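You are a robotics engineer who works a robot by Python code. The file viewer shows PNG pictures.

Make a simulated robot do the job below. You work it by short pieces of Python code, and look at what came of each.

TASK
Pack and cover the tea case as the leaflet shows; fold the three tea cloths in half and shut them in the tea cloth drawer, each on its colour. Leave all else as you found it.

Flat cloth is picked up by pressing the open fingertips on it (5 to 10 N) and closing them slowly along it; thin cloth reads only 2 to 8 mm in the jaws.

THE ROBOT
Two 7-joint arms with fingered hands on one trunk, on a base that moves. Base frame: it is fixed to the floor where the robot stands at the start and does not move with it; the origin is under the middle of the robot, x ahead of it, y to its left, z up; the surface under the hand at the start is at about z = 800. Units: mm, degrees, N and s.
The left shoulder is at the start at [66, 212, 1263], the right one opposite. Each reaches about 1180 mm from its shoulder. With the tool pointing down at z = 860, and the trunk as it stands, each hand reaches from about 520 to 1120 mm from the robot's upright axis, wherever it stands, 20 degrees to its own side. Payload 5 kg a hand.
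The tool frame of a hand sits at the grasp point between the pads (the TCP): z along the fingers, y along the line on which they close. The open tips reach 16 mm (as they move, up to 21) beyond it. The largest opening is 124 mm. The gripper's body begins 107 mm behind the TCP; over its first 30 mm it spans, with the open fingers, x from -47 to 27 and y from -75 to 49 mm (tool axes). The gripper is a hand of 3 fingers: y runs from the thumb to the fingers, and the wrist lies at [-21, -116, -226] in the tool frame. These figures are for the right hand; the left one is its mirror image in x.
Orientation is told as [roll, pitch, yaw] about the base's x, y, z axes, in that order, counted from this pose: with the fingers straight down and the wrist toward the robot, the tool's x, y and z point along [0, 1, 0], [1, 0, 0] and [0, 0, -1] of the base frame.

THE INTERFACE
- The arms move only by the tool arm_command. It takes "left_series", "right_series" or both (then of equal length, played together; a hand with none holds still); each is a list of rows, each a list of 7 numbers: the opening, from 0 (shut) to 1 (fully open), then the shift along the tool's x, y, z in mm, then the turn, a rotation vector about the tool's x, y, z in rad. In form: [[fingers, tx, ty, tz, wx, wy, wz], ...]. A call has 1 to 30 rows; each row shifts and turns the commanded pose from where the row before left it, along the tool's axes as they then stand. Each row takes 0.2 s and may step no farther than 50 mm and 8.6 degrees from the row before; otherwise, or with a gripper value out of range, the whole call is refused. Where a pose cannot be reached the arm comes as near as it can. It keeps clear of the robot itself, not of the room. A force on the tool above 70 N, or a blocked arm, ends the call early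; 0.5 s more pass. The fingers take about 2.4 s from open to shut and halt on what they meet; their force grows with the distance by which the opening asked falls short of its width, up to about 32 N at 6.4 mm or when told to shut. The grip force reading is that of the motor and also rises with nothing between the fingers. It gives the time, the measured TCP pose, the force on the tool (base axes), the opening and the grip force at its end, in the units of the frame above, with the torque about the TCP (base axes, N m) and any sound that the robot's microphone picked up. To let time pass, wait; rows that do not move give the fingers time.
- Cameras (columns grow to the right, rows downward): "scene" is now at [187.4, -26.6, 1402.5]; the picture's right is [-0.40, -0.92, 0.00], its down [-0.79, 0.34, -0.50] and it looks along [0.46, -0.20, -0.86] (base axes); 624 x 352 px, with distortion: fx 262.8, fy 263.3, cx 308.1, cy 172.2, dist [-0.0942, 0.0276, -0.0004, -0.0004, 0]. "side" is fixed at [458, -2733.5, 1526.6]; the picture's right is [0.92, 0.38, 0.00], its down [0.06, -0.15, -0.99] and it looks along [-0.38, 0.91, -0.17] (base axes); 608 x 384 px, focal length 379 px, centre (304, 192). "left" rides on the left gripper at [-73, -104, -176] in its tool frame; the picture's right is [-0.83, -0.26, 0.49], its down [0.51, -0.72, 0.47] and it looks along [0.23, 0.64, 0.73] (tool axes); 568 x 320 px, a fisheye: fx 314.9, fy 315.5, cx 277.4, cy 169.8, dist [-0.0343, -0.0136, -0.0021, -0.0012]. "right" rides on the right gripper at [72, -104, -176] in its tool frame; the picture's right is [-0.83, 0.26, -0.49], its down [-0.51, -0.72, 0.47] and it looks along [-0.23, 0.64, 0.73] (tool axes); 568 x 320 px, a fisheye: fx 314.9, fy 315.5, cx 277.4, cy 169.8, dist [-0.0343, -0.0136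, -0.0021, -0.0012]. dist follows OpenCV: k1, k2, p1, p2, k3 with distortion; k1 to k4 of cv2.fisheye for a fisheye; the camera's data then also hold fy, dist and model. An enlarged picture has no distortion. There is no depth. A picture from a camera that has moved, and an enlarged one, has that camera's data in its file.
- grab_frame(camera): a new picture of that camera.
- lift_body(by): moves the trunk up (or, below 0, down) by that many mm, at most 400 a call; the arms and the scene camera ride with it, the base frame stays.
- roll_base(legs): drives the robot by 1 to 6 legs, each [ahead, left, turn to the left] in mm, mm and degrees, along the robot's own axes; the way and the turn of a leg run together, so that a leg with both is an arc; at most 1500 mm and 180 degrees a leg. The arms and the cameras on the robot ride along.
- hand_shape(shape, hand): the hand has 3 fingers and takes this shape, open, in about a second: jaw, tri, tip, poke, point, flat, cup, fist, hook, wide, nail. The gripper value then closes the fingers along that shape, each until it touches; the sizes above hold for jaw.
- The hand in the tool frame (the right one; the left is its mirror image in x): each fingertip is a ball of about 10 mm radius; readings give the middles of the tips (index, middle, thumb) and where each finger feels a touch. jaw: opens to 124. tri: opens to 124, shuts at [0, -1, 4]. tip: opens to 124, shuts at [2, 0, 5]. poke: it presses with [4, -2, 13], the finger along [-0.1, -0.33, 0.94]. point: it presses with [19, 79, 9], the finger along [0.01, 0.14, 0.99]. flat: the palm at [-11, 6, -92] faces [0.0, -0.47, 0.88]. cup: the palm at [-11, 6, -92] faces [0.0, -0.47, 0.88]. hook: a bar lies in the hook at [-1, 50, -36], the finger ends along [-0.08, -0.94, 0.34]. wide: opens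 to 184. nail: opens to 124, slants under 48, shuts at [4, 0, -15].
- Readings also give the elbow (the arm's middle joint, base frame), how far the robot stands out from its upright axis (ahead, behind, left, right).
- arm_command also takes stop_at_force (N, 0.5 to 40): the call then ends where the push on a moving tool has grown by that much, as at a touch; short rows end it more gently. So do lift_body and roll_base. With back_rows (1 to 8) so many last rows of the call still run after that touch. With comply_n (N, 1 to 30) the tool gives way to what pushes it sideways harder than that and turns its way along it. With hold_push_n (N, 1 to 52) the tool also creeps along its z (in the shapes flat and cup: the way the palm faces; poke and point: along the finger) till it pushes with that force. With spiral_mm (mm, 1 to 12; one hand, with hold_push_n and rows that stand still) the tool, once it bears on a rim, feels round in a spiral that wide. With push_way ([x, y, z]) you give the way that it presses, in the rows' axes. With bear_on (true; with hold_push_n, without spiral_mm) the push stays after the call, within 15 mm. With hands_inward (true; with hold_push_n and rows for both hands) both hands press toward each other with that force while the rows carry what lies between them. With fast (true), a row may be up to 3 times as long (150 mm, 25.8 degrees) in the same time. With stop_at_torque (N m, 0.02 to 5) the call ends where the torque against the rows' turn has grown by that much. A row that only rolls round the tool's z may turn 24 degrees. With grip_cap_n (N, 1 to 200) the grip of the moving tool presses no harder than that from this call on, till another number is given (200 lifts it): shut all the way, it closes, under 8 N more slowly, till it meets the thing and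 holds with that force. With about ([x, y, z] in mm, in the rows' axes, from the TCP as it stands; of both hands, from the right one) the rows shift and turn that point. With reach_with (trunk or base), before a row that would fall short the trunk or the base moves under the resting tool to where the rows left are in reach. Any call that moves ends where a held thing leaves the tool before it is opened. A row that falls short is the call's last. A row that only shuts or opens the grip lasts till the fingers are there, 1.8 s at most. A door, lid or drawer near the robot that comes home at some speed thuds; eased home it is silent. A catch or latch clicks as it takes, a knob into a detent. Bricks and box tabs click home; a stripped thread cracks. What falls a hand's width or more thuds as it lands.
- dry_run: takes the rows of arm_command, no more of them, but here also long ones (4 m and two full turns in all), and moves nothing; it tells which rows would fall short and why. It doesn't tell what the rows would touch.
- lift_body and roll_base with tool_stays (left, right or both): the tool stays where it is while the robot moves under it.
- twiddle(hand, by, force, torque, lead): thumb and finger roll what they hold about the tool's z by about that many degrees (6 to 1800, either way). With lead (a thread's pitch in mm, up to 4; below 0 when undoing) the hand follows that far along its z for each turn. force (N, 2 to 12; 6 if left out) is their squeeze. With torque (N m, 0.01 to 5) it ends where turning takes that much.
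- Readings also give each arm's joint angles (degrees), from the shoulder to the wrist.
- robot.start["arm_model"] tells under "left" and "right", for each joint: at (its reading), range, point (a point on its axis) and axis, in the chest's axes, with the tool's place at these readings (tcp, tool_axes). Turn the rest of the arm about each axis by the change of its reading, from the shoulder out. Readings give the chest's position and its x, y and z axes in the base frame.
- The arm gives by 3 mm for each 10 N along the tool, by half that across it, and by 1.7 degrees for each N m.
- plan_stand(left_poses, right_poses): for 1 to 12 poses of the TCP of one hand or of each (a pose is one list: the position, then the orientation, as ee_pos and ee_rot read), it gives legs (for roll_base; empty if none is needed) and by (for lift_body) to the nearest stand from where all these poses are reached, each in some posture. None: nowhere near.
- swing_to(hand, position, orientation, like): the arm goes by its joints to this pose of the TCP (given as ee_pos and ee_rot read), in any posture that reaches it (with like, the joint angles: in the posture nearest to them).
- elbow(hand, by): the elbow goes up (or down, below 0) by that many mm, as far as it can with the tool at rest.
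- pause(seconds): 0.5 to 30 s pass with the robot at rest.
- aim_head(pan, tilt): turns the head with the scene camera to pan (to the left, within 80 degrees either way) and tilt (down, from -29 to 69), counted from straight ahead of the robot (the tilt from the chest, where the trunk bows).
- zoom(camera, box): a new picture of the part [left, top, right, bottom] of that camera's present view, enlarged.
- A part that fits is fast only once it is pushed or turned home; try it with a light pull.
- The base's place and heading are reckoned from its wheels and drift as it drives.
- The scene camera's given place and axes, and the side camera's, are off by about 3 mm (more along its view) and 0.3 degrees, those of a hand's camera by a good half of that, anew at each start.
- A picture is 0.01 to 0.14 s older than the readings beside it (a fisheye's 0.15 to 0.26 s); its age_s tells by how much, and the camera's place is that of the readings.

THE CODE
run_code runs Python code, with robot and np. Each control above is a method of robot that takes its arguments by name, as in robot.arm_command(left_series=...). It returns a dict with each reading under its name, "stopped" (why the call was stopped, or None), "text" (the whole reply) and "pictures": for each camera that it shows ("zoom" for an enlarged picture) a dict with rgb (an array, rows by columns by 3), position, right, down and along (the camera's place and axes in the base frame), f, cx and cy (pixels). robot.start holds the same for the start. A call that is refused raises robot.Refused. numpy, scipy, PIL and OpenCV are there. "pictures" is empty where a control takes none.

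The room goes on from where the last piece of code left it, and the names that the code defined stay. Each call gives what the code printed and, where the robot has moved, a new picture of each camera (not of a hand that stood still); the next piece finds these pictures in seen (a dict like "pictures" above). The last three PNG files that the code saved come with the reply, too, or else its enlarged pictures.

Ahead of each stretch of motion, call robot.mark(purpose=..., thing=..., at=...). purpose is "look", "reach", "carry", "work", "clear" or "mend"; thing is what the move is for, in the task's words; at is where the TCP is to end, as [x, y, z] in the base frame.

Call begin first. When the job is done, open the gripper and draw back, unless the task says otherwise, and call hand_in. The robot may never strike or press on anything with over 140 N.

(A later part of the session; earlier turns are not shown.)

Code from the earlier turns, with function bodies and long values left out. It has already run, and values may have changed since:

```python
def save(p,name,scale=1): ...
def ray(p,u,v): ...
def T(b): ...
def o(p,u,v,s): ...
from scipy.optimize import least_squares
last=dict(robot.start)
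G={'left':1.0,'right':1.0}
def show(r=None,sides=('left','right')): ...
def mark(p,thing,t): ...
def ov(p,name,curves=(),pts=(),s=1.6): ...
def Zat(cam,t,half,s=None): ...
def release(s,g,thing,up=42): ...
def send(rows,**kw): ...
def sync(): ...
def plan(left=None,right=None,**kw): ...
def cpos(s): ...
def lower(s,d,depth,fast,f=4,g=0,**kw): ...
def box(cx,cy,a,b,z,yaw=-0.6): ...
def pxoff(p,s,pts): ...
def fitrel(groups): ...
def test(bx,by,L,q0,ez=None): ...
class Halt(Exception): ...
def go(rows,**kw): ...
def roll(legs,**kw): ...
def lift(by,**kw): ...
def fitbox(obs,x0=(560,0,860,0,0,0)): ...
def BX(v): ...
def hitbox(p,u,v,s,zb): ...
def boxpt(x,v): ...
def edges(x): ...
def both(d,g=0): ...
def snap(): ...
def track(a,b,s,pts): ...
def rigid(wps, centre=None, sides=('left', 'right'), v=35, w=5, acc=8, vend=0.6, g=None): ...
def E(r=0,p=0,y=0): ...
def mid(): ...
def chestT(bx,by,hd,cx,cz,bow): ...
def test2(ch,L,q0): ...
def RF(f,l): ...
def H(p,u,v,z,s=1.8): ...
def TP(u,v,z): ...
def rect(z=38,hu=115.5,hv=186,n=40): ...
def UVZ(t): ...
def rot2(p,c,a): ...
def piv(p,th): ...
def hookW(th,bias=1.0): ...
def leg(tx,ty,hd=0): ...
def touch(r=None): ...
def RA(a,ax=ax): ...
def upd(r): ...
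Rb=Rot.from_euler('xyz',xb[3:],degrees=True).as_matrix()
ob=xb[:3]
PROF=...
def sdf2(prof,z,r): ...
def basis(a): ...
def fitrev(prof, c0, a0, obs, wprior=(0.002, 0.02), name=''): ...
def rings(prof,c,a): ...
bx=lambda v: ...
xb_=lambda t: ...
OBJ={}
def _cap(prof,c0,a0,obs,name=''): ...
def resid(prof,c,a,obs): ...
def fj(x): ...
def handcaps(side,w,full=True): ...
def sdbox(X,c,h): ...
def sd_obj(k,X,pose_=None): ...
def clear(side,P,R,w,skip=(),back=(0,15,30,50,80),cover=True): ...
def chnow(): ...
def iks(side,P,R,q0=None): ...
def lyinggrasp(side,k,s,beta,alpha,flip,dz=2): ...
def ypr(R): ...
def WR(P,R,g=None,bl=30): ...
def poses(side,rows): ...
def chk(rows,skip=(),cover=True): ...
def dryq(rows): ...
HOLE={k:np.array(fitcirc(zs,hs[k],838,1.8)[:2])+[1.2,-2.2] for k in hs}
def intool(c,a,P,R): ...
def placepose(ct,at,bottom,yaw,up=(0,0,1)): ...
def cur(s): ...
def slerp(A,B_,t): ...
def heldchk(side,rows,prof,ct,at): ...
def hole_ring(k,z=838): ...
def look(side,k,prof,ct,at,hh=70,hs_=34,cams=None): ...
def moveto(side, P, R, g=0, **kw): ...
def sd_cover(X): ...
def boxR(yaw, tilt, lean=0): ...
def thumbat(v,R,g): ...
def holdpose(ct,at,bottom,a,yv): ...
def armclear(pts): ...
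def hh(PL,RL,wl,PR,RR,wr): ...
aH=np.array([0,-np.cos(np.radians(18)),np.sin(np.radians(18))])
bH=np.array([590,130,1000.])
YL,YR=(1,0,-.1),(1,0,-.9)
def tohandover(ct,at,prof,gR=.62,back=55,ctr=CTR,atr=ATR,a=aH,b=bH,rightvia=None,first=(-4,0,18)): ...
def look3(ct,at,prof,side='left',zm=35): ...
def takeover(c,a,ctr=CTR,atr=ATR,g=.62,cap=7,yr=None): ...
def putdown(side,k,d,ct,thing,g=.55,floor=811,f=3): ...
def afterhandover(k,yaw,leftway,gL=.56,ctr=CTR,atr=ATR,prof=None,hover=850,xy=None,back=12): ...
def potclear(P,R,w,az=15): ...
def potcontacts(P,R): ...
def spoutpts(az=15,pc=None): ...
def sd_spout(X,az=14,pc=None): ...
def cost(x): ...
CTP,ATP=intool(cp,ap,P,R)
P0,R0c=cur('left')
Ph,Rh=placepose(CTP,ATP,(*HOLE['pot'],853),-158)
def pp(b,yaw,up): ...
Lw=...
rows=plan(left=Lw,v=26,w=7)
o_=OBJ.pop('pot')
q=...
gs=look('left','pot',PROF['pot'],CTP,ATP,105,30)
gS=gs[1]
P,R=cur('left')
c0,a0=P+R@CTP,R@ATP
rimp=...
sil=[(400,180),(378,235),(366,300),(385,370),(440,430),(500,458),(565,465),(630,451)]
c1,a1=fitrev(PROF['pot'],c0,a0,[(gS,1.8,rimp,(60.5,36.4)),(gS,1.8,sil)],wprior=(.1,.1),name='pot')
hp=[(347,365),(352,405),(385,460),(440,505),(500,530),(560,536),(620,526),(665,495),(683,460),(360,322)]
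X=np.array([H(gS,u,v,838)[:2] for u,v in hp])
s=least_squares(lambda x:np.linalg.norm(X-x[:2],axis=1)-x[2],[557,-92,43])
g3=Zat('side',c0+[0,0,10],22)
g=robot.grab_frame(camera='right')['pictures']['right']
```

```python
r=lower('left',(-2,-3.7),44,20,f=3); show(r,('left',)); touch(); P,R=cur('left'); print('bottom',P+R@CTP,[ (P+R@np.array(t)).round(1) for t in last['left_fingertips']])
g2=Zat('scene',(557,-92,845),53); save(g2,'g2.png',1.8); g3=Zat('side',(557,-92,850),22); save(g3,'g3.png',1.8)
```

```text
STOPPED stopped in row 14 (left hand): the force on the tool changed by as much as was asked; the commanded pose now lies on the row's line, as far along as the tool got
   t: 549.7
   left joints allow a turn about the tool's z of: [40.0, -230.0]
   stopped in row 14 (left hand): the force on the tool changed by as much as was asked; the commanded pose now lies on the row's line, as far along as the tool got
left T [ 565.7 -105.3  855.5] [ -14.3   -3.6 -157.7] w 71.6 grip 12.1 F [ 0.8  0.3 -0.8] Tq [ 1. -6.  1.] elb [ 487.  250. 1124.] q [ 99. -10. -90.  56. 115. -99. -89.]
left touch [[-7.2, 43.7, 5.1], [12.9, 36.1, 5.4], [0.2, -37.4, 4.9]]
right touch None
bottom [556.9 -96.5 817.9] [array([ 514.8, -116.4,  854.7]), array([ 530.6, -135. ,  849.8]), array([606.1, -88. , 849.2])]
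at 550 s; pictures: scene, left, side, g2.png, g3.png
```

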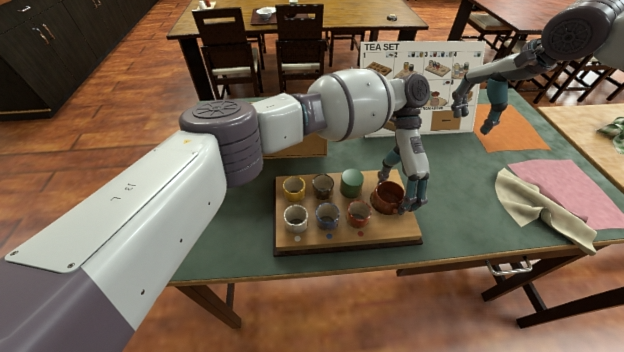

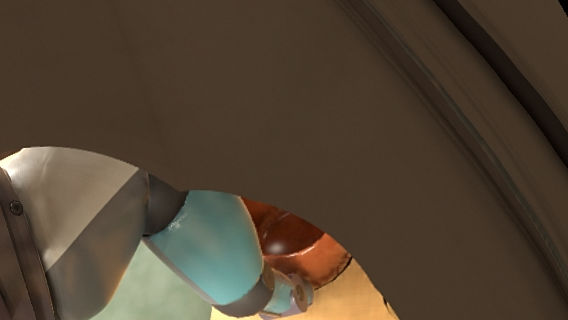

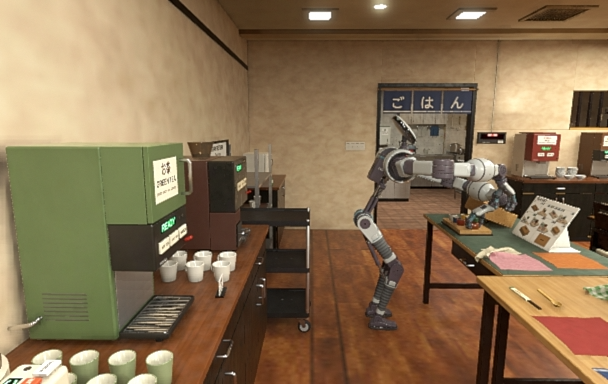

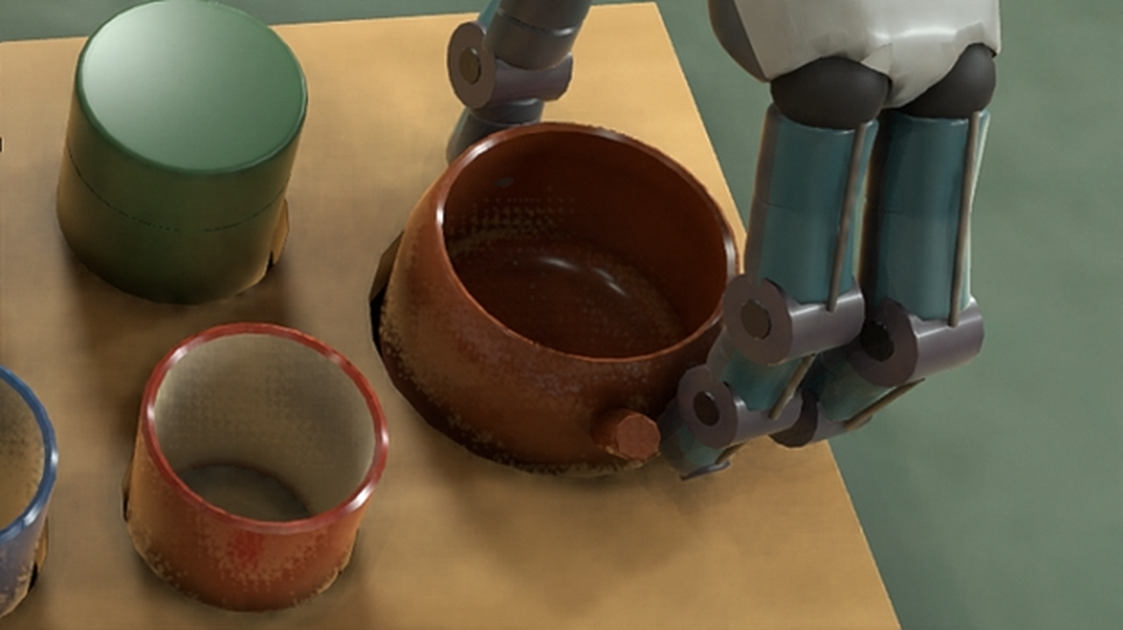

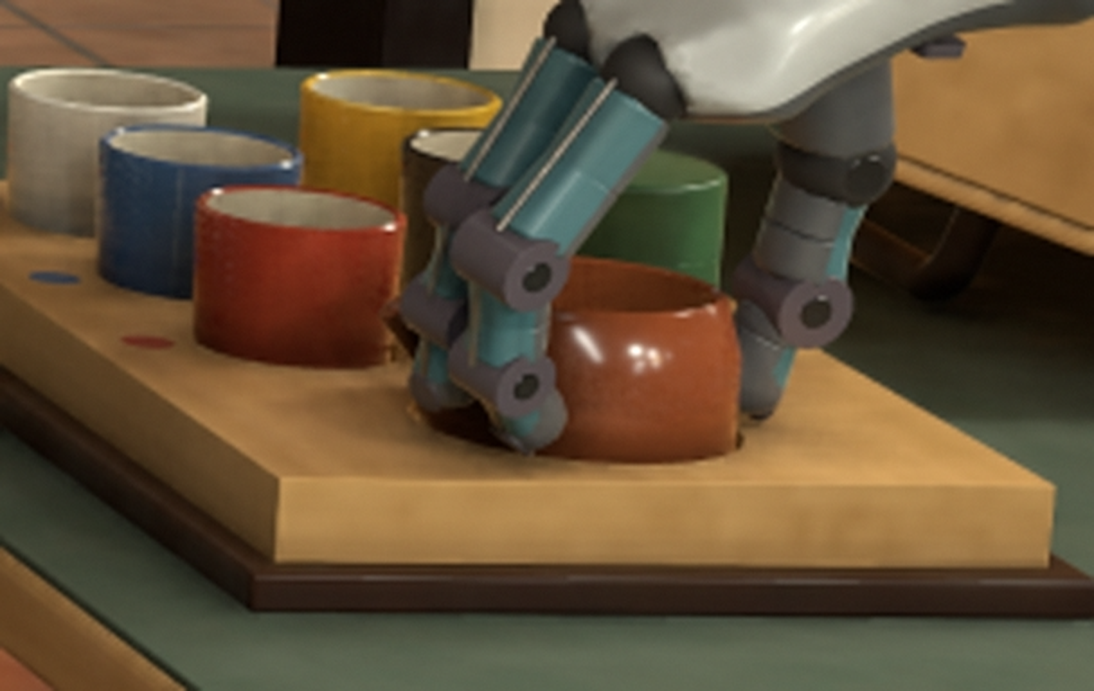

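```python
r=release('left',.76,'teapot'); show(r,('left',)); touch(); OBJ['pot']=(np.array([*HOLE['pot'],812.]),np.array([0,0,1.]))
g2=Zat('scene',(557,-92,845),53); ov(g2,'g2.png',[rings(PROF['pot'],*OBJ['pot'])],s=1.8); g3=Zat('side',(557,-92,850),22); save(g3,'g3.png',1.8)
g1=Zat('scene',bx((60,-90,60)),55); ov(g1,'g1.png',[rings(PROF['lid'],*OBJ['lid'])],s=1.8)
```

```text
t: 551.5
   left joints allow a turn about the tool's z of: [40.0, -230.0]
left T [ 565.5 -105.2  855.6] [ -14.3   -3.6 -157.7] w 95.1 grip 0.0 F [ 0.3 -0.6  0. ] Tq [0. 1. 0.] elb [ 487.  247. 1126.] q [ 99. -10. -90.  56. 115. -99. -89.]
left touch None
right touch None
at 551 s; pictures: scene, left, side, g2.png, g3.png, g1.png
```

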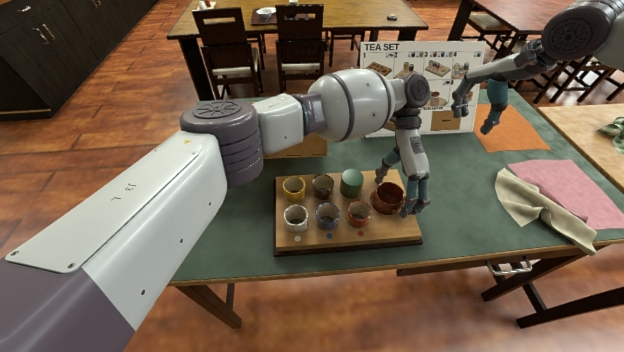

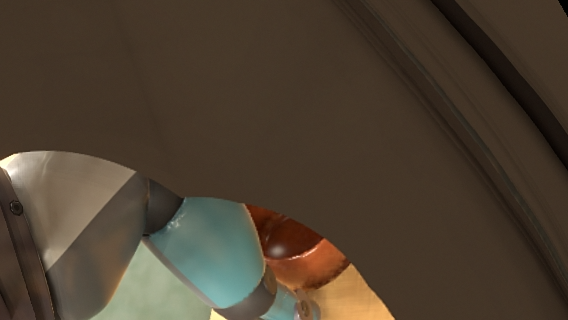

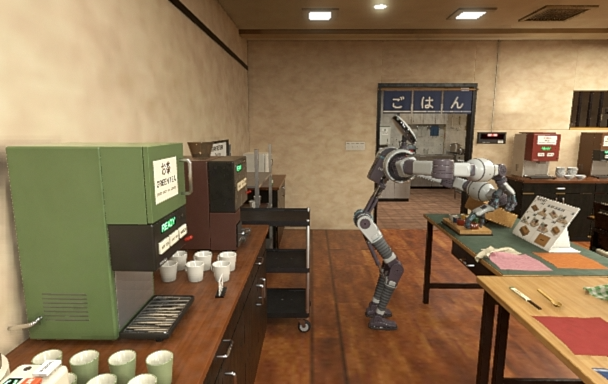

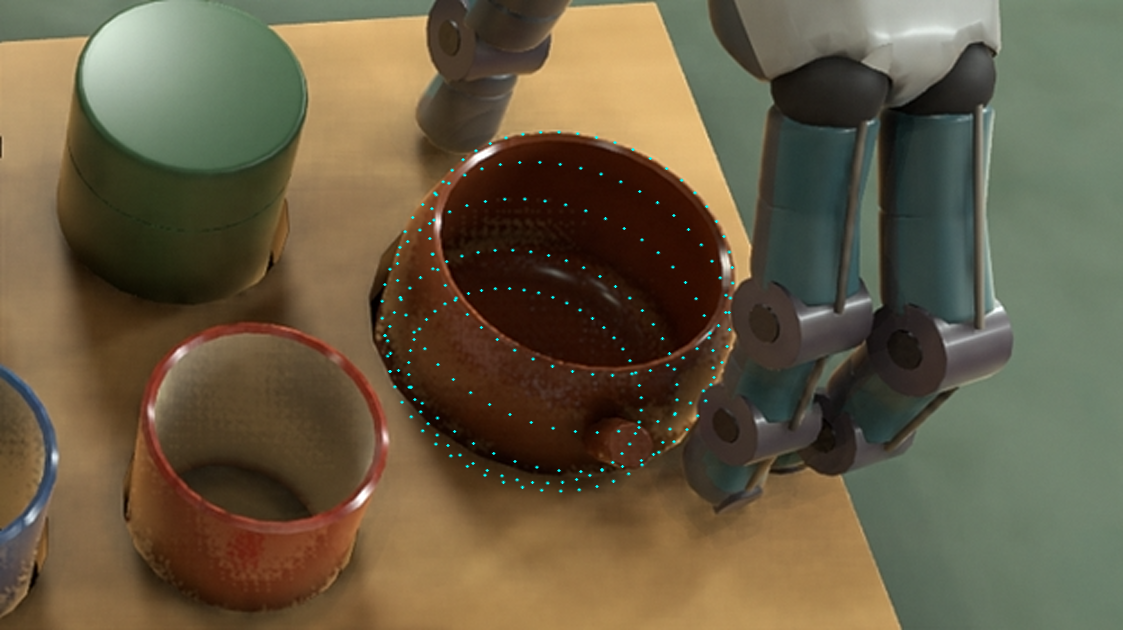

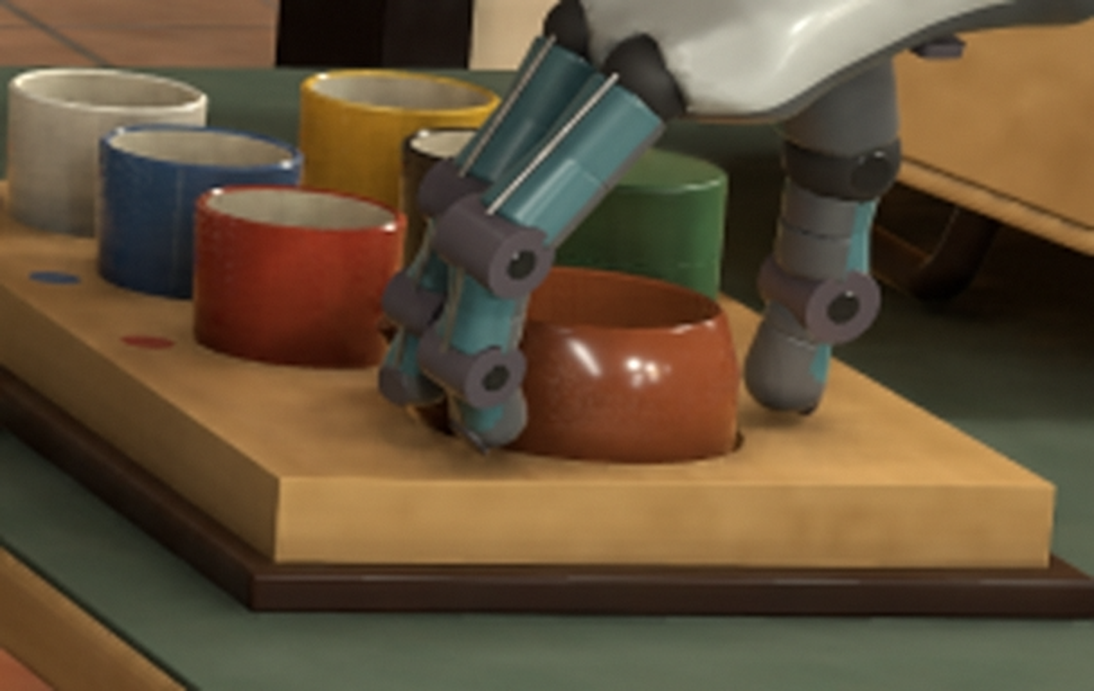

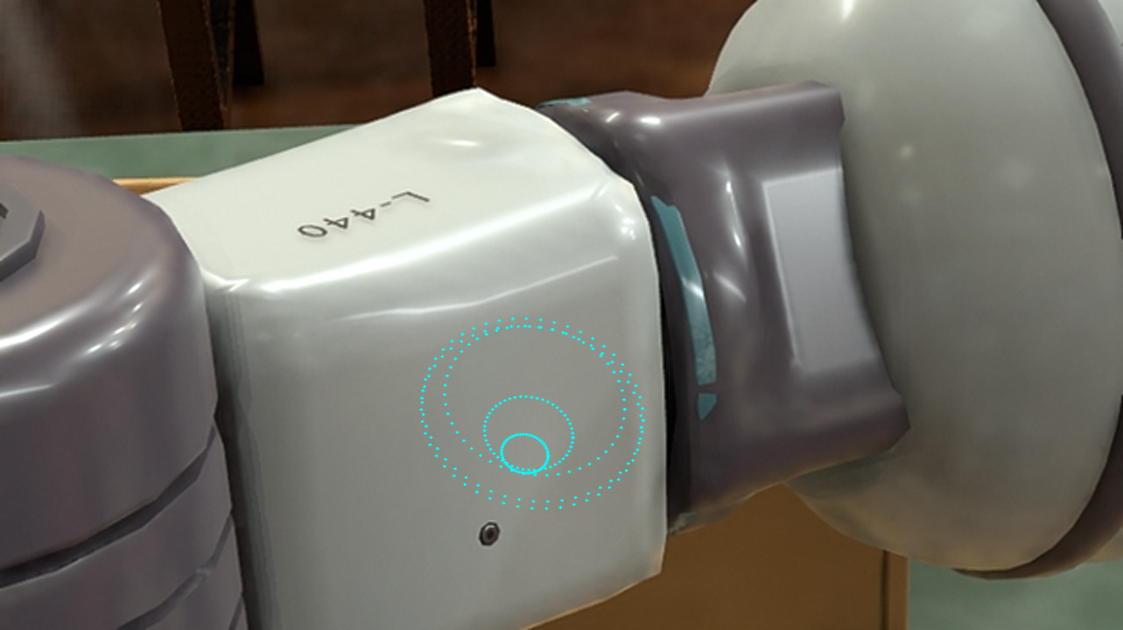

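```python
CTL=np.array([3.,0.7,1.]); ATL=np.array([0,0,1.])
cl,al=OBJ['lid']
for yaw in (-70,-80,-90,-100):
    yv=Rb@[np.cos(np.radians(yaw)),np.sin(np.radians(yaw)),0]
    P,R=holdpose(CTL,ATL,cl,al,yv); q,e,pts=iks('left',P,R,[90,10,-60,75,60,-90,-20]); print(yaw,xb_(P),ypr(R),clear('left',P,R,92),q.round(),round(e,1),armclear(pts))
print(aH,bH,YL,YR)
CTK=np.array([-3.5,2.,27.5]); ATK=np.array([0,0,-1.])
for b in [(600,100,1020),(600,60,1050),(640,100,1050)]:
  for a in [(0,-1,0),(0,-1,.25),(0,-1,-.2)]:
    for yv in [(1,0,0),(1,0,.6),(1,0,-.4)]:
        a=np.array(a,float); a/=np.linalg.norm(a)
        PL,RL=holdpose(CTL,ATL,b,a,yv); PR,RR=holdpose(CTK,ATK,b,a,yv)
        qL,eL,pL=iks('left',PL,RL,[80,30,-60,100,40,-60,30]); qR,eR,pR=iks('right',PR,RR)
        print(b,a.round(1),yv,qL.round(),round(eL),pL[3].round(),armclear(pL),'|',qR.round(),round(eR),pR[3].round(),armclear(pR))
print({k:[j['range'] for j in v['joints']] if 'joints' in v else v.keys() for k,v in robot.start['arm_model'].items() if isinstance(v,dict)})
```

```text
-70 [ 73.4 -78.1  24.9] [ 16.   4. -70.] {'cover': -9.7, 'table': 22.3, 'lid': 10.0} [ 82.  19. -55.  73.  59. -64. -40.] 0.0 {'cover': 10}
-80 [ 73.4 -77.7  25. ] [ 16.   7. -78.] {'cover': -4.1, 'table': 20.3, 'lid': 10.0} [ 83.  18. -54.  70.  64. -67. -50.] 0.0 {'cover': 11}
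-90 [ 73.4 -77.2  25.1] [ 15.   9. -86.] {'cover': -3.1, 'table': 18.5, 'lid': 10.0} [ 85.  16. -54.  66.  67. -71. -59.] 0.0 {'cover': 10}
-100 [ 73.5 -76.8  25.2] [ 13.  11. -94.] {'cover': -7.5, 'table': 16.8, 'lid': 10.0} [ 86.  14. -54.  61.  70. -76. -68.] 0.0 {'cover': 12}
[ 0.  -1.   0.3] [ 590.  130. 1000.] (1, 0, -0.1) (1, 0, -0.9)
(600, 100, 1020) [ 0. -1.  0.] (1, 0, 0) [ 38.  30. -28. 121.  68. -27.  60.] 0 [146. 573. 855.] {} | [ 100.   67. -109.  123.   93.   26.   65.] 0 [ 282. -499. 1192.] {}
(600, 100, 1020) [ 0. -1.  0.] (1, 0, 0.6) [ 29.   6.  -9. 113.  98. -44.  -8.] 0 [100. 392. 788.] {'table': 12} | [  97.   62. -111.  115.   72.   47.   57.] 0 [ 309. -479. 1169.] {'pot': 31}
(600, 100, 1020) [ 0. -1.  0.] (1, 0, -0.4) [ 38.  26. -23. 124.  59. -48.  86.] 0 [156. 541. 841.] {} | [ 105.   69. -109.  126.  120.   11.   60.] 0 [ 275. -506. 1213.] {}
(600, 100, 1020) [ 0.  -1.   0.2] (1, 0, 0) [ 30.  18. -19. 116.  90. -29.  37.] 0 [ 97. 477. 804.] {'table': 28} | [ 115.   68. -118.  127.  123.   17.   34.] 0 [ 283. -504. 1241.] {}
(600, 100, 1020) [ 0.  -1.   0.2] (1, 0, 0.6) [ 26.  -7.  -2. 108. 106. -52. -15.] 0 [ 79. 284. 786.] {'table': -9} | [ 105.   66. -113.  120.   76.   31.   51.] 0 [ 292. -496. 1208.] {}
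(600, 100, 1020) [ 0.  -1.   0.2] (1, 0, -0.4) [ 35.  26. -24. 120.  74. -34.  77.] 0 [129. 540. 834.] {} | [ 79.  69. -72. 130.  47. -22. 125.] 0 [ 244. -509. 1151.] {}
(600, 100, 1020) [ 0.  -1.  -0.2] (1, 0, 0) [ 41.  30. -27. 124.  57. -39.  67.] 0 [166. 574. 861.] {} | [  94.   64. -108.  119.   84.   38.   77.] 0 [ 295. -486. 1164.] {}
(600, 100, 1020) [ 0.  -1.  -0.2] (1, 0, 0.6) [ 35.  22. -20. 117.  90. -34.   4.] 0 [138. 512. 824.] {} | [  90.   59. -107.  111.   72.   58.   61.] 0 [ 322. -460. 1132.] {'pot': -15}
(600, 100, 1020) [ 0.  -1.  -0.2] (1, 0, -0.4) [ 43.  27. -25. 126.  52. -58.  90.] 0 [189. 550. 856.] {} | [ 101.   67. -111.  122.   89.   23.   92.] 0 [ 286. -497. 1194.] {}
(600, 60, 1050) [ 0. -1.  0.] (1, 0, 0) [ 38.  22. -27. 123.  58. -34.  66.] 0 [161. 514. 831.] {} | [ 108.   72. -115.  124.   85.   25.   76.] 0 [ 251. -518. 1224.] {}
(600, 60, 1050) [ 0. -1.  0.] (1, 0, 0.6) [ 32.   9. -17. 115.  94. -36.  -2.] 0 [124. 411. 794.] {'table': 28} | [ 103.   67. -114.  116.   70.   47.   62.] 0 [ 283. -500. 1200.] {}
(600, 60, 1050) [ 0. -1.  0.] (1, 0, -0.4) [ 41.  19. -24. 125.  52. -54.  90.] 0 [181. 492. 828.] {} | [ 74.  74. -70. 127.  78.  -3. 100.] 0 [ 206. -527. 1164.] {}
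(600, 60, 1050) [ 0.  -1.   0.2] (1, 0, 0) [ 37.  24. -31. 118.  77. -18.  54.] 0 [146. 522. 830.] {} | [ 116.   74. -115.  128.  114.   10.   44.] 0 [ 237. -526. 1247.] {}
(600, 60, 1050) [ 0.  -1.   0.2] (1, 0, 0.6) [ 27.  -7.  -7. 110. 102. -46. -12.] 0 [ 87. 282. 787.] {'table': 4} | [ 113.   71. -118.  121.   69.   31.   61.] 0 [ 261. -514. 1237.] {}
(600, 60, 1050) [ 0.  -1.   0.2] (1, 0, -0.4) [ 36.  18. -24. 122.  64. -40.  83.] 0 [145. 483. 815.] {} | [ 96.  76. -87. 130.  57. -16. 119.] 0 [ 223. -529. 1212.] {}
(600, 60, 1050) [ 0.  -1.  -0.2] (1, 0, 0) [ 43.  24. -28. 125.  50. -45.  72.] 0 [191. 525. 845.] {} | [ 103.   69. -114.  121.   80.   38.   84.] 0 [ 270. -507. 1201.] {}
(600, 60, 1050) [ 0.  -1.  -0.2] (1, 0, 0.6) [ 46.  31. -36. 119.  83. -19.  19.] 0 [199. 579. 877.] {} | [  95.   63. -110.  113.   71.   58.   65.] 0 [ 300. -484. 1165.] {'pot': 28}
(600, 60, 1050) [ 0.  -1.  -0.2] (1, 0, -0.4) [ 46.  21. -27. 127.  46. -64.  93.] 0 [219. 506. 849.] {} | [ 43.  65. -38. 123. 138.  -8.  36.] 0 [ 168. -502. 1058.] {}
(640, 100, 1050) [ 0. -1.  0.] (1, 0, 0) [ 43.  28. -27. 118.  69. -30.  62.] 0 [187. 558. 860.] {} | [ 103.   66. -106.  120.   92.   22.   70.] 0 [ 295. -493. 1201.] {}
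(640, 100, 1050) [ 0. -1.  0.] (1, 0, 0.6) [ 35.   8. -11. 110.  97. -43.  -4.] 0 [150. 404. 799.] {'table': 25} | [ 100.   61. -109.  112.   73.   44.   61.] 0 [ 322. -473. 1181.] {}
(640, 100, 1050) [ 0. -1.  0.] (1, 0, -0.4) [ 45.  25. -24. 120.  61. -50.  87.] 0 [204. 538. 856.] {} | [ 108.   67. -106.  122.  122.    7.   61.] 0 [ 289. -499. 1222.] {}
(640, 100, 1050) [ 0.  -1.   0.2] (1, 0, 0) [ 36.  18. -21. 114.  88. -28.  43.] 0 [147. 486. 817.] {'table': 35} | [ 119.   66. -117.  123.  124.   13.   38.] 0 [ 298. -496. 1257.] {}
(640, 100, 1050) [ 0.  -1.   0.2] (1, 0, 0.6) [ 60.  40. -61. 105.  47.  30.  76.] 0 [257. 634. 952.] {} | [ 109.   65. -112.  117.   74.   29.   57.] 0 [ 307. -488. 1222.] {}
(640, 100, 1050) [ 0.  -1.   0.2] (1, 0, -0.4) [ 40.  24. -24. 117.  73. -37.  79.] 0 [173. 527. 840.] {} | [ 90.  68. -78. 125.  56. -21. 120.] 0 [ 272. -502. 1177.] {}
(640, 100, 1050) [ 0.  -1.  -0.2] (1, 0, 0) [ 47.  29. -28. 120.  59. -41.  68.] 0 [211. 568. 876.] {} | [  99.   63. -107.  116.   85.   35.   81.] 0 [ 310. -480. 1179.] {}
(640, 100, 1050) [ 0.  -1.  -0.2] (1, 0, 0.6) [ 42.  22. -21. 113.  90. -35.   8.] 0 [186. 512. 838.] {} | [  93.   58. -106.  109.   73.   55.   64.] 0 [ 334. -455. 1144.] {'pot': 3}
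(640, 100, 1050) [ 0.  -1.  -0.2] (1, 0, -0.4) [ 50.  26. -26. 122.  54. -59.  91.] 0 [236. 550. 877.] {} | [ 105.   65. -110.  119.   87.   20.   99.] 0 [ 301. -491. 1208.] {}
{'left': dict_keys(['at', 'range', 'point', 'axis', 'slides', 'tcp', 'tool_axes']), 'right': dict_keys(['at', 'range', 'point', 'axis', 'slides', 'tcp', 'tool_axes'])}
at 551 s; pictures: none, as the robot has not moved
```

```python
def sd_cover(X):
    q=(X-ob)@Rb
    return np.min([sdbox(q,np.array(c),np.array(h_)) for c,h_ in [((2,0,-1.5),(114.5,184,3)),((113.5,0,48),(3,184,52)),((-109.5,0,48),(3,184,52)),((2,180.5,48),(114.5,3,52)),((2,-181,48),(114.5,3,52))]],0)
def who(side,P,R,w):
    pts,rs,ids=handcaps(side,w); X=P+pts@R.T; d=sd_cover(X)-rs; return {int(j):round(float(d[ids==j].min()),1) for j in np.unique(ids)}
for tilt in (35,28,22):
  for yaw in (-80,-90,-100):
    R=boxR(yaw,tilt,-8); P=cl-R@CTL; print(tilt,yaw,who('left',P,R,92),(R.T@al).round(2).tolist())
R=boxR(-88,26,-6); Pg=cl-R@CTL; Rg=R
sync(); G['left']=.76; P0,R0c=cur('left'); Ph=Pg-Rg[:,2]*62
rows=plan(left=[WR(P0-R0c[:,2]*48,R0c,.76,15),WR((640,-40,1010),slerp(R0c,Rg,.35),.76,50),WR(Pg-Rg[:,2]*135+[0,-25,10],slerp(R0c,Rg,.9),.76,40),WR(Ph,Rg,.76)],v=34,w=6)
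chk(rows); dryq(rows); print(Ph,ypr(Rg))
q=last['left_joint angles']
for i,(P,R,g) in enumerate(poses('left',rows['left'])):
    q,e,pts=iks('left',P,R,q)
    if i%3==0 or e>1: print(i+1,P.round(),q.round(),round(e,1),armclear(pts),pts[5].round())
```

```text
35 -80 {0: 16.7, 1: 7.5, 2: -1.0, 3: 17.7, 4: 62.3, 5: 62.1, 6: -10.4} [0.06, -0.29, 0.96]
35 -90 {0: 10.9, 1: 15.5, 2: 4.6, 3: 23.8, 4: 64.4, 5: 65.9, 6: 6.8} [0.01, -0.29, 0.96]
35 -100 {0: 5.2, 1: 18.6, 2: 10.3, 3: 24.8, 4: 67.6, 5: 64.0, 6: 26.1} [-0.04, -0.29, 0.96]
28 -80 {0: 17.2, 1: 5.7, 2: -0.2, 3: 20.1, 4: 63.3, 5: 52.2, 6: 10.6} [0.18, -0.27, 0.95]
28 -90 {0: 12.4, 1: 14.3, 2: 4.2, 3: 25.1, 4: 65.0, 5: 56.0, 6: 26.6} [0.13, -0.29, 0.95]
28 -100 {0: 7.6, 1: 18.6, 2: 9.0, 3: 22.8, 4: 67.9, 5: 60.4, 6: 45.5} [0.08, -0.31, 0.95]
22 -80 {0: 17.5, 1: 4.4, 2: 0.6, 3: 22.1, 4: 64.4, 5: 43.6, 6: 30.0} [0.28, -0.25, 0.93]
22 -90 {0: 13.6, 1: 13.4, 2: 4.1, 3: 26.0, 4: 66.1, 5: 47.5, 6: 44.9} [0.23, -0.29, 0.93]
22 -100 {0: 9.7, 1: 18.6, 2: 7.9, 3: 21.0, 4: 68.8, 5: 51.9, 6: 63.0} [0.18, -0.33, 0.93]
left 19 rows; nearest {'pot': (7.2, 1), 'cover': (10.7, 9)}
hand to hand 66 row 2
{'left': 19} ['every row is in reach']
[858.1 169.7 905.9] [  5.  -6. -87.]
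1 [ 567. -108.  867.] [ 99. -10. -90.  56. 115. -99. -89.] 0.0 {} [ 716. -130. 1073.]
4 [599. -85. 945.] [104.  -3. -85.  62. 118. -96. -80.] 0.0 {} [ 741.  -76. 1156.]
7 [ 650.  -32. 1003.] [107.   7. -81.  70. 118. -88. -70.] 0.0 {} [ 768.   28. 1221.]
10 [ 723.   35. 1001.] [106.  14. -79.  68. 116. -82. -68.] 0.0 {} [ 810.  129. 1221.]
13 [796. 101. 994.] [106.  19. -78.  64. 114. -76. -67.] 0.0 {} [ 846.  221. 1213.]
16 [854. 159. 955.] [103.  22. -77.  60. 112. -67. -66.] 0.0 {} [ 863.  295. 1170.]
19 [858. 170. 906.] [100.  24. -78.  61. 110. -61. -65.] 0.0 {} [ 853.  309. 1119.]
at 551 s; pictures: scene, side
```

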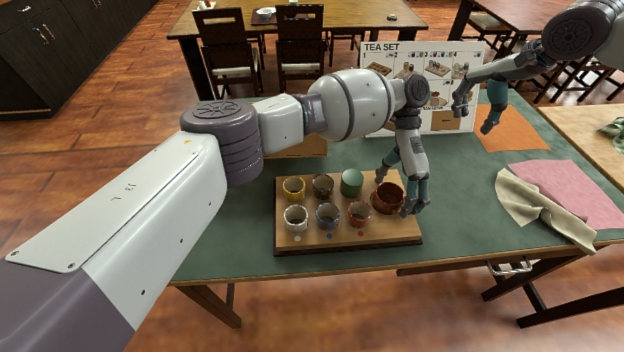

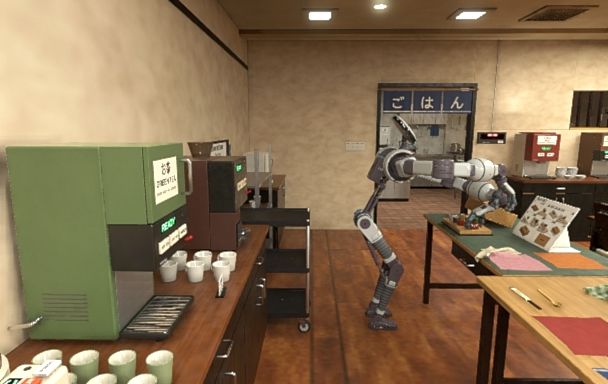

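```python
Rg=boxR(-94,30,4); Pg=cl-Rg@CTL; print(who('left',Pg,Rg,92),(Rg.T@al).round(2).tolist())
sync(); G['left']=.76; P0,R0c=cur('left'); Ph=Pg-Rg[:,2]*66
rows=plan(left=[WR(P0-R0c[:,2]*48,R0c,.76,15),WR((650,-50,1025),slerp(R0c,Rg,.35),.76,50),WR(Pg-Rg[:,2]*140+[0,-25,20],slerp(R0c,Rg,.9),.76,40),WR(Ph,Rg,.76)],v=34,w=6)
chk(rows); dryq(rows)
mark('reach','teapot lid',Pg)
try:
    r=go(rows); show(r,('left',))
except Halt as e: print('HALT',e)
g1=Zat('left',cl,85); ov(g1,'g1.png',[rings(PROF['lid'],*OBJ['lid'])])
g2=Zat('scene',bx((60,-90,60)),45); ov(g2,'g2.png',[rings(PROF['lid'],*OBJ['lid'])],s=1.8)
```

```text
{0: -0.0, 1: 8.6, 2: 16.7, 3: 35.9, 4: 44.2, 5: 44.7, 6: 35.0} [0.09, -0.09, 0.99]
left 19 rows; nearest {'pot': (7.2, 1), 'cover': (9.5, 18)}
hand to hand 66 row 2
{'left': 19} ['every row is in reach']
   t: 555.9
   left joints allow a turn about the tool's z of: [60.0, -240.0]
left T [854.2 156.4 911.4] [  8.4   5.  -92.2] w 93.1 grip 0.0 F [-0.7 -0.5 -0.2] Tq [4. 0. 0.] elb [ 480.  507. 1181.] q [105.  21. -85.  63. 104. -62. -63.]
at 556 s; pictures: scene, left, side, g1.png, g2.png
```

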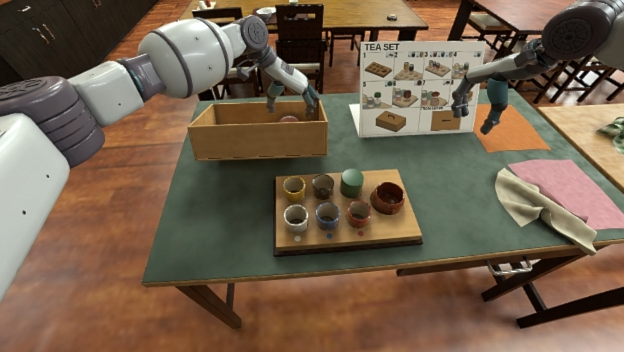

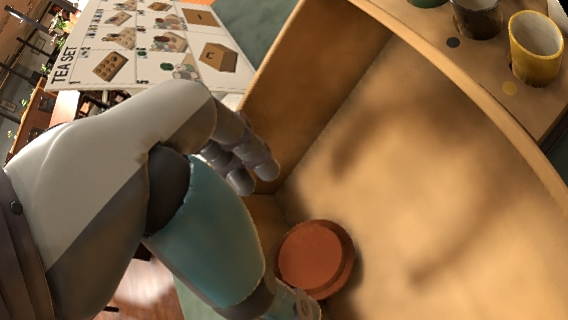

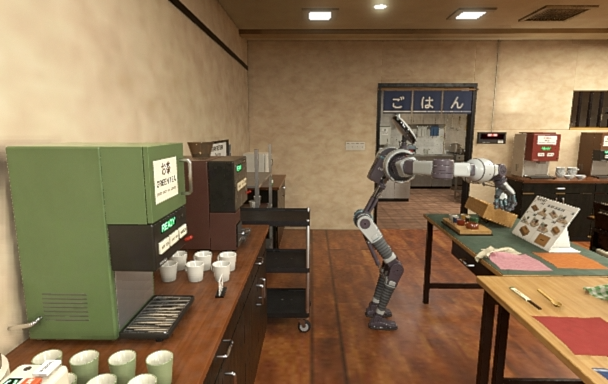

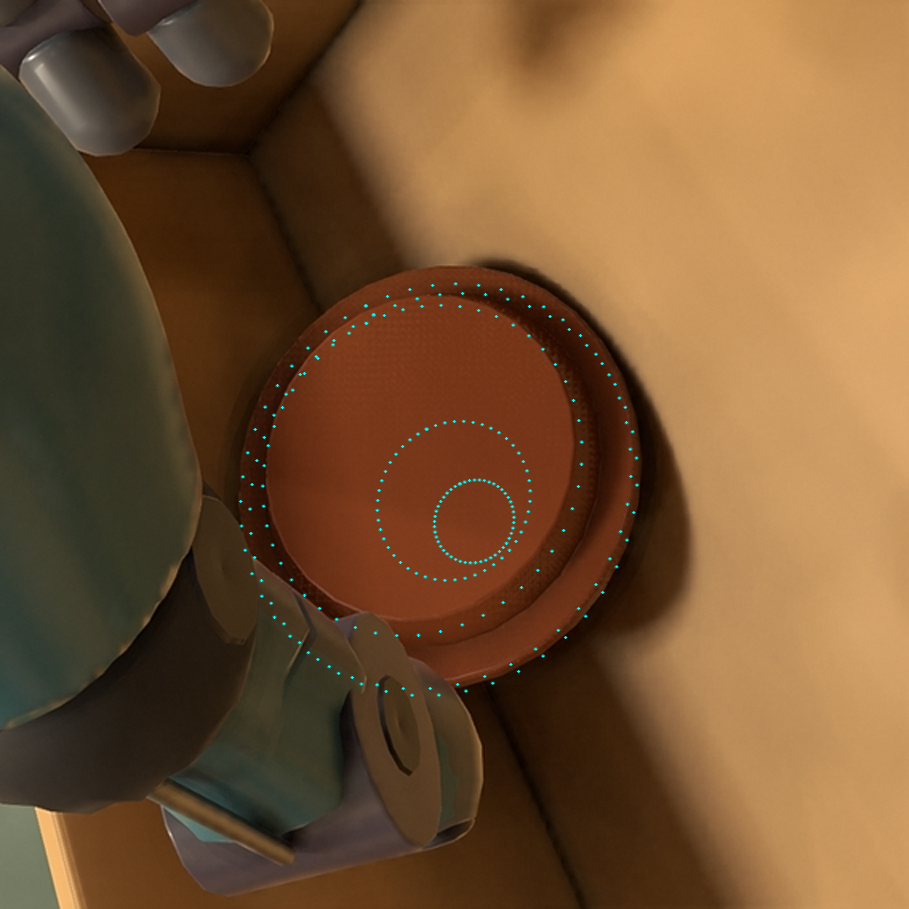

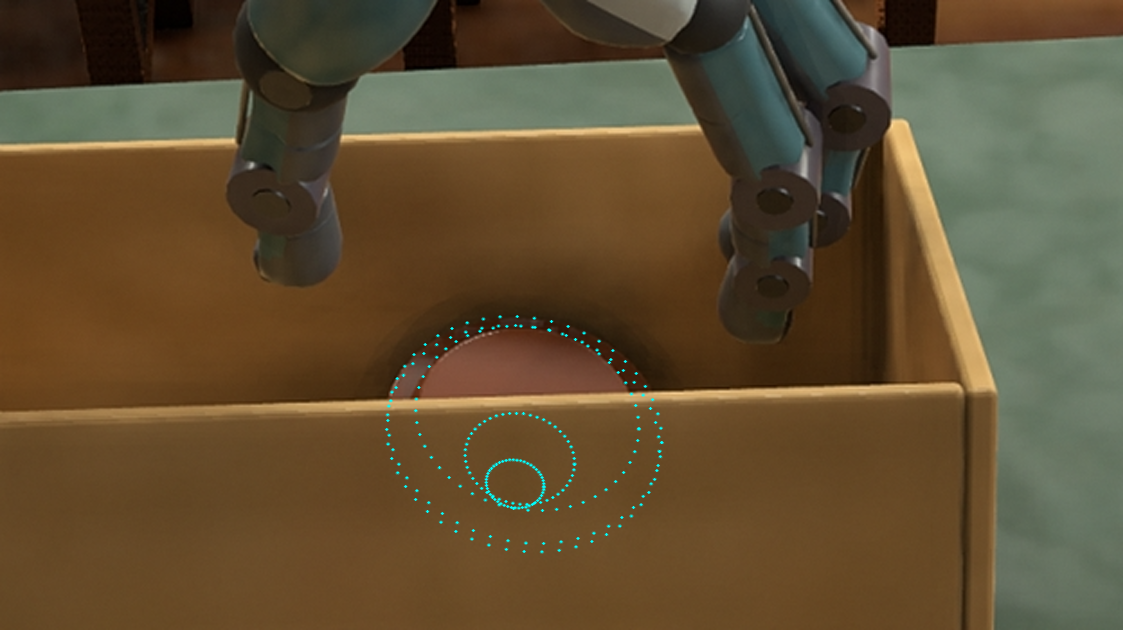

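```python
fl2=[(238,490),(250,420),(290,345),(350,293),(420,268),(480,267),(545,292),(600,345),(632,410),(640,480),(622,560),(575,625),(520,668),(465,685)]
pl2=[(267,490),(278,420),(315,352),(370,308),(430,294),(490,304),(540,340),(570,400),(572,470),(548,535),(500,588),(440,617),(380,618),(320,597),(280,550)]
fs2=[(388,395),(410,358),(450,332),(520,319),(590,338),(630,372),(643,388)]; ps2=[(422,392),(445,357),(490,334),(540,330),(590,350),(622,382)]
for rf,rp,zp in ((37,30,-5),(38,30,-7),(38,30,-8),(38,29.5,-7),(38.5,30,-7),(38.5,30.5,-8)):
    c_,a_=fitrev(PROF['lid'],cl,al,[(g1,1.6,fl2,(1,rf)),(g1,1.6,pl2,(zp,rp)),(g2,1.8,fs2,(1,rf)),(g2,1.8,ps2,(zp,rp))],name=str((rf,rp,zp))); print('   box',xb_(c_),(Rb.T@a_).round(2).tolist())
# the floor's corner lines as this camera sees them
for u,v in [(247,153),(300,270),(492,690),(580,895)]:
    O,D=ray(*o(g1,u,v,1.6)); O=xb_(T(O)); D=Rb.T@T(D); print((O+D*(1.5-O[2])/D[2]).round(1))
```

```text
(37, 30, -5) bottom [864.2, 162.5, 846.6] axis [0.191, 0.133, -0.973] rms 1.09 max 2.0
   box [ 73.1 -78.   27.6] [0.53, 0.13, -0.84]
(38, 30, -7) bottom [865.5, 162.0, 843.8] axis [0.203, 0.157, -0.966] rms 0.98 max 2.4
   box [ 75.3 -78.6  25.5] [0.54, 0.15, -0.83]
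(38, 30, -8) bottom [865.7, 162.0, 843.1] axis [0.214, 0.158, -0.964] rms 1.11 max 2.6
   box [ 75.7 -78.5  24.9] [0.55, 0.15, -0.82]
(38, 29.5, -7) bottom [865.2, 162.2, 844.5] axis [0.201, 0.141, -0.969] rms 0.81 max 1.9
   box [ 74.8 -78.4  26. ] [0.54, 0.13, -0.83]
(38.5, 30, -7) bottom [865.9, 161.8, 843.2] axis [0.2, 0.163, -0.966] rms 0.89 max 2.1
   box [ 75.8 -78.8  25.1] [0.54, 0.16, -0.83]
(38.5, 30.5, -8) bottom [866.4, 161.6, 841.9] axis [0.213, 0.18, -0.96] rms 1.20 max 2.9
   box [ 76.8 -79.   24. ] [0.55, 0.17, -0.82]
[ 108.9 -180.8    1.5]
[ 109.3 -146.1    1.5]
[110.  -48.4   1.5]
[111.6 -12.5   1.5]
at 556 s; pictures: none, as the robot has not moved
```

```python
PROF['lid']=[(-7,29.5),(-.01,30),(0,38),(3.5,38),(14,15),(15,8),(26,8)]
cl,al=fitrev(PROF['lid'],cl,al,[(g1,1.6,fl2,(1,38)),(g1,1.6,pl2,(-7,29.5)),(g2,1.8,fs2,(1,38)),(g2,1.8,ps2,(-7,29.5))],name='lid'); OBJ['lid']=(cl,al)
for yaw in (-80,-84,-88):
  for tilt in (28,32):
    R=boxR(yaw,tilt,8); P=cl-R@[3,.7,1.5]; tp=[P+R@np.array(t) for t in ([-8.5,46,5],[16,46,5],[0,-48,3.5])]
    print(yaw,tilt,who('left',P,R,88),'tip z in lid',[round(float((t-cl)@al),1) for t in tp],[xb_(t).round().tolist() for t in tp],clear('left',P,R,88))
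```

```text
lid bottom [865.2, 162.2, 844.5] axis [0.201, 0.141, -0.969] rms 0.81 max 1.9
-80 28 {0: 3.7, 1: 1.2, 2: 13.9, 3: 35.9, 4: 33.6, 5: 43.0, 6: 24.4} tip z in lid [3.4, 5.4, 0.8] [[76.0, -124.0, 16.0], [97.0, -120.0, 27.0], [63.0, -31.0, 25.0]] {'cover': 1.2, 'table': 23.1, 'lid': 7.0}
-80 32 {0: 4.0, 1: 1.4, 2: 12.9, 3: 33.9, 4: 33.3, 5: 42.3, 6: 11.1} tip z in lid [3.7, 4.0, 1.6] [[77.0, -124.0, 16.0], [97.0, -120.0, 29.0], [63.0, -31.0, 24.0]] {'cover': 1.4, 'table': 23.1, 'lid': 7.0}
-84 28 {0: 2.0, 1: 4.3, 2: 15.8, 3: 38.0, 4: 34.3, 5: 41.2, 6: 29.5} tip z in lid [3.1, 5.2, 1.1] [[73.0, -124.0, 14.0], [95.0, -121.0, 26.0], [65.0, -30.0, 26.0]] {'cover': 2.0, 'table': 22.7, 'lid': 7.0}
-84 32 {0: 2.0, 1: 4.3, 2: 15.0, 3: 36.3, 4: 34.1, 5: 40.5, 6: 16.0} tip z in lid [3.6, 4.0, 1.6] [[74.0, -124.0, 14.0], [95.0, -121.0, 27.0], [65.0, -30.0, 26.0]] {'cover': 2.0, 'table': 22.4, 'lid': 7.0}
-88 28 {0: 0.3, 1: 6.8, 2: 17.6, 3: 40.1, 4: 35.1, 5: 39.5, 6: 35.2} tip z in lid [2.9, 4.9, 1.4] [[71.0, -123.0, 13.0], [92.0, -122.0, 24.0], [68.0, -30.0, 28.0]] {'cover': 0.3, 'table': 22.3, 'lid': 7.0}
-88 32 {0: 0.1, 1: 6.8, 2: 17.1, 3: 38.6, 4: 35.0, 5: 38.8, 6: 21.5} tip z in lid [3.6, 4.0, 1.7] [[72.0, -123.0, 12.0], [92.0, -122.0, 25.0], [68.0, -30.0, 28.0]] {'cover': 0.1, 'table': 21.7, 'lid': 7.0}
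at 556 s; pictures: none, as the robot has not moved
```

```python
Rg=boxR(-82,32,6.5); Pg=cl-Rg@[3,.7,1.5]; print(who('left',Pg,Rg,88),[round(float((Pg+Rg@np.array(t)-cl)@al),1) for t in ([-8.5,46,5],[16,46,5],[0,-48,3.5])])
sync(); G['left']=.75
rows=plan(left=[WR(Pg-Rg[:,2]*32,Rg,.73,8),WR(Pg,Rg,.73)],v=12,w=3,acc=4); chk(rows); dryq(rows)
r=send(rows,stop_at_force=2.5); show(r,('left',)); touch(); P,R=cur('left'); print('to go',R.T@(Pg-P)); print(last['left_fingertips'])
g1=Zat('left',cl,85); ov(g1,'g1.png',[rings(PROF['lid'][:4],*OBJ['lid'])])
g2=Zat('scene',bx((60,-90,60)),45); ov(g2,'g2.png',[rings(PROF['lid'][:4],*OBJ['lid'])],s=1.8)
```

```text
{0: 4.2, 1: 3.5, 2: 12.8, 3: 33.8, 4: 36.2, 5: 44.1, 6: 12.0} [2.4, 2.9, 2.8]
left 11 rows; nearest {'cover': (3.3, 11), 'lid': (8.3, 10), 'table': (24.0, 11)}
hand to hand 361 row 1
{'left': 11} ['every row is in reach']
   t: 559.2
   left joints allow a turn about the tool's z of: [70.0, -210.0]
left T [861.9 162.3 842.2] [ 11.9   4.9 -79.2] w 89.6 grip 0.1 F [ 0.   0.6 -0.2] Tq [ 1.  3. -2.] elb [ 470.  516. 1152.] q [102.  23. -89.  67.  95. -49. -48.]
left touch None
right touch None
to go [ 0.6 -0.1 -3.1]
[[-7.9, 54.6, 4.9], [16.3, 55.2, 5.0], [-0.2, -55.7, 2.7]]
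at 559 s; pictures: scene, left, side, g1.png, g2.png
```

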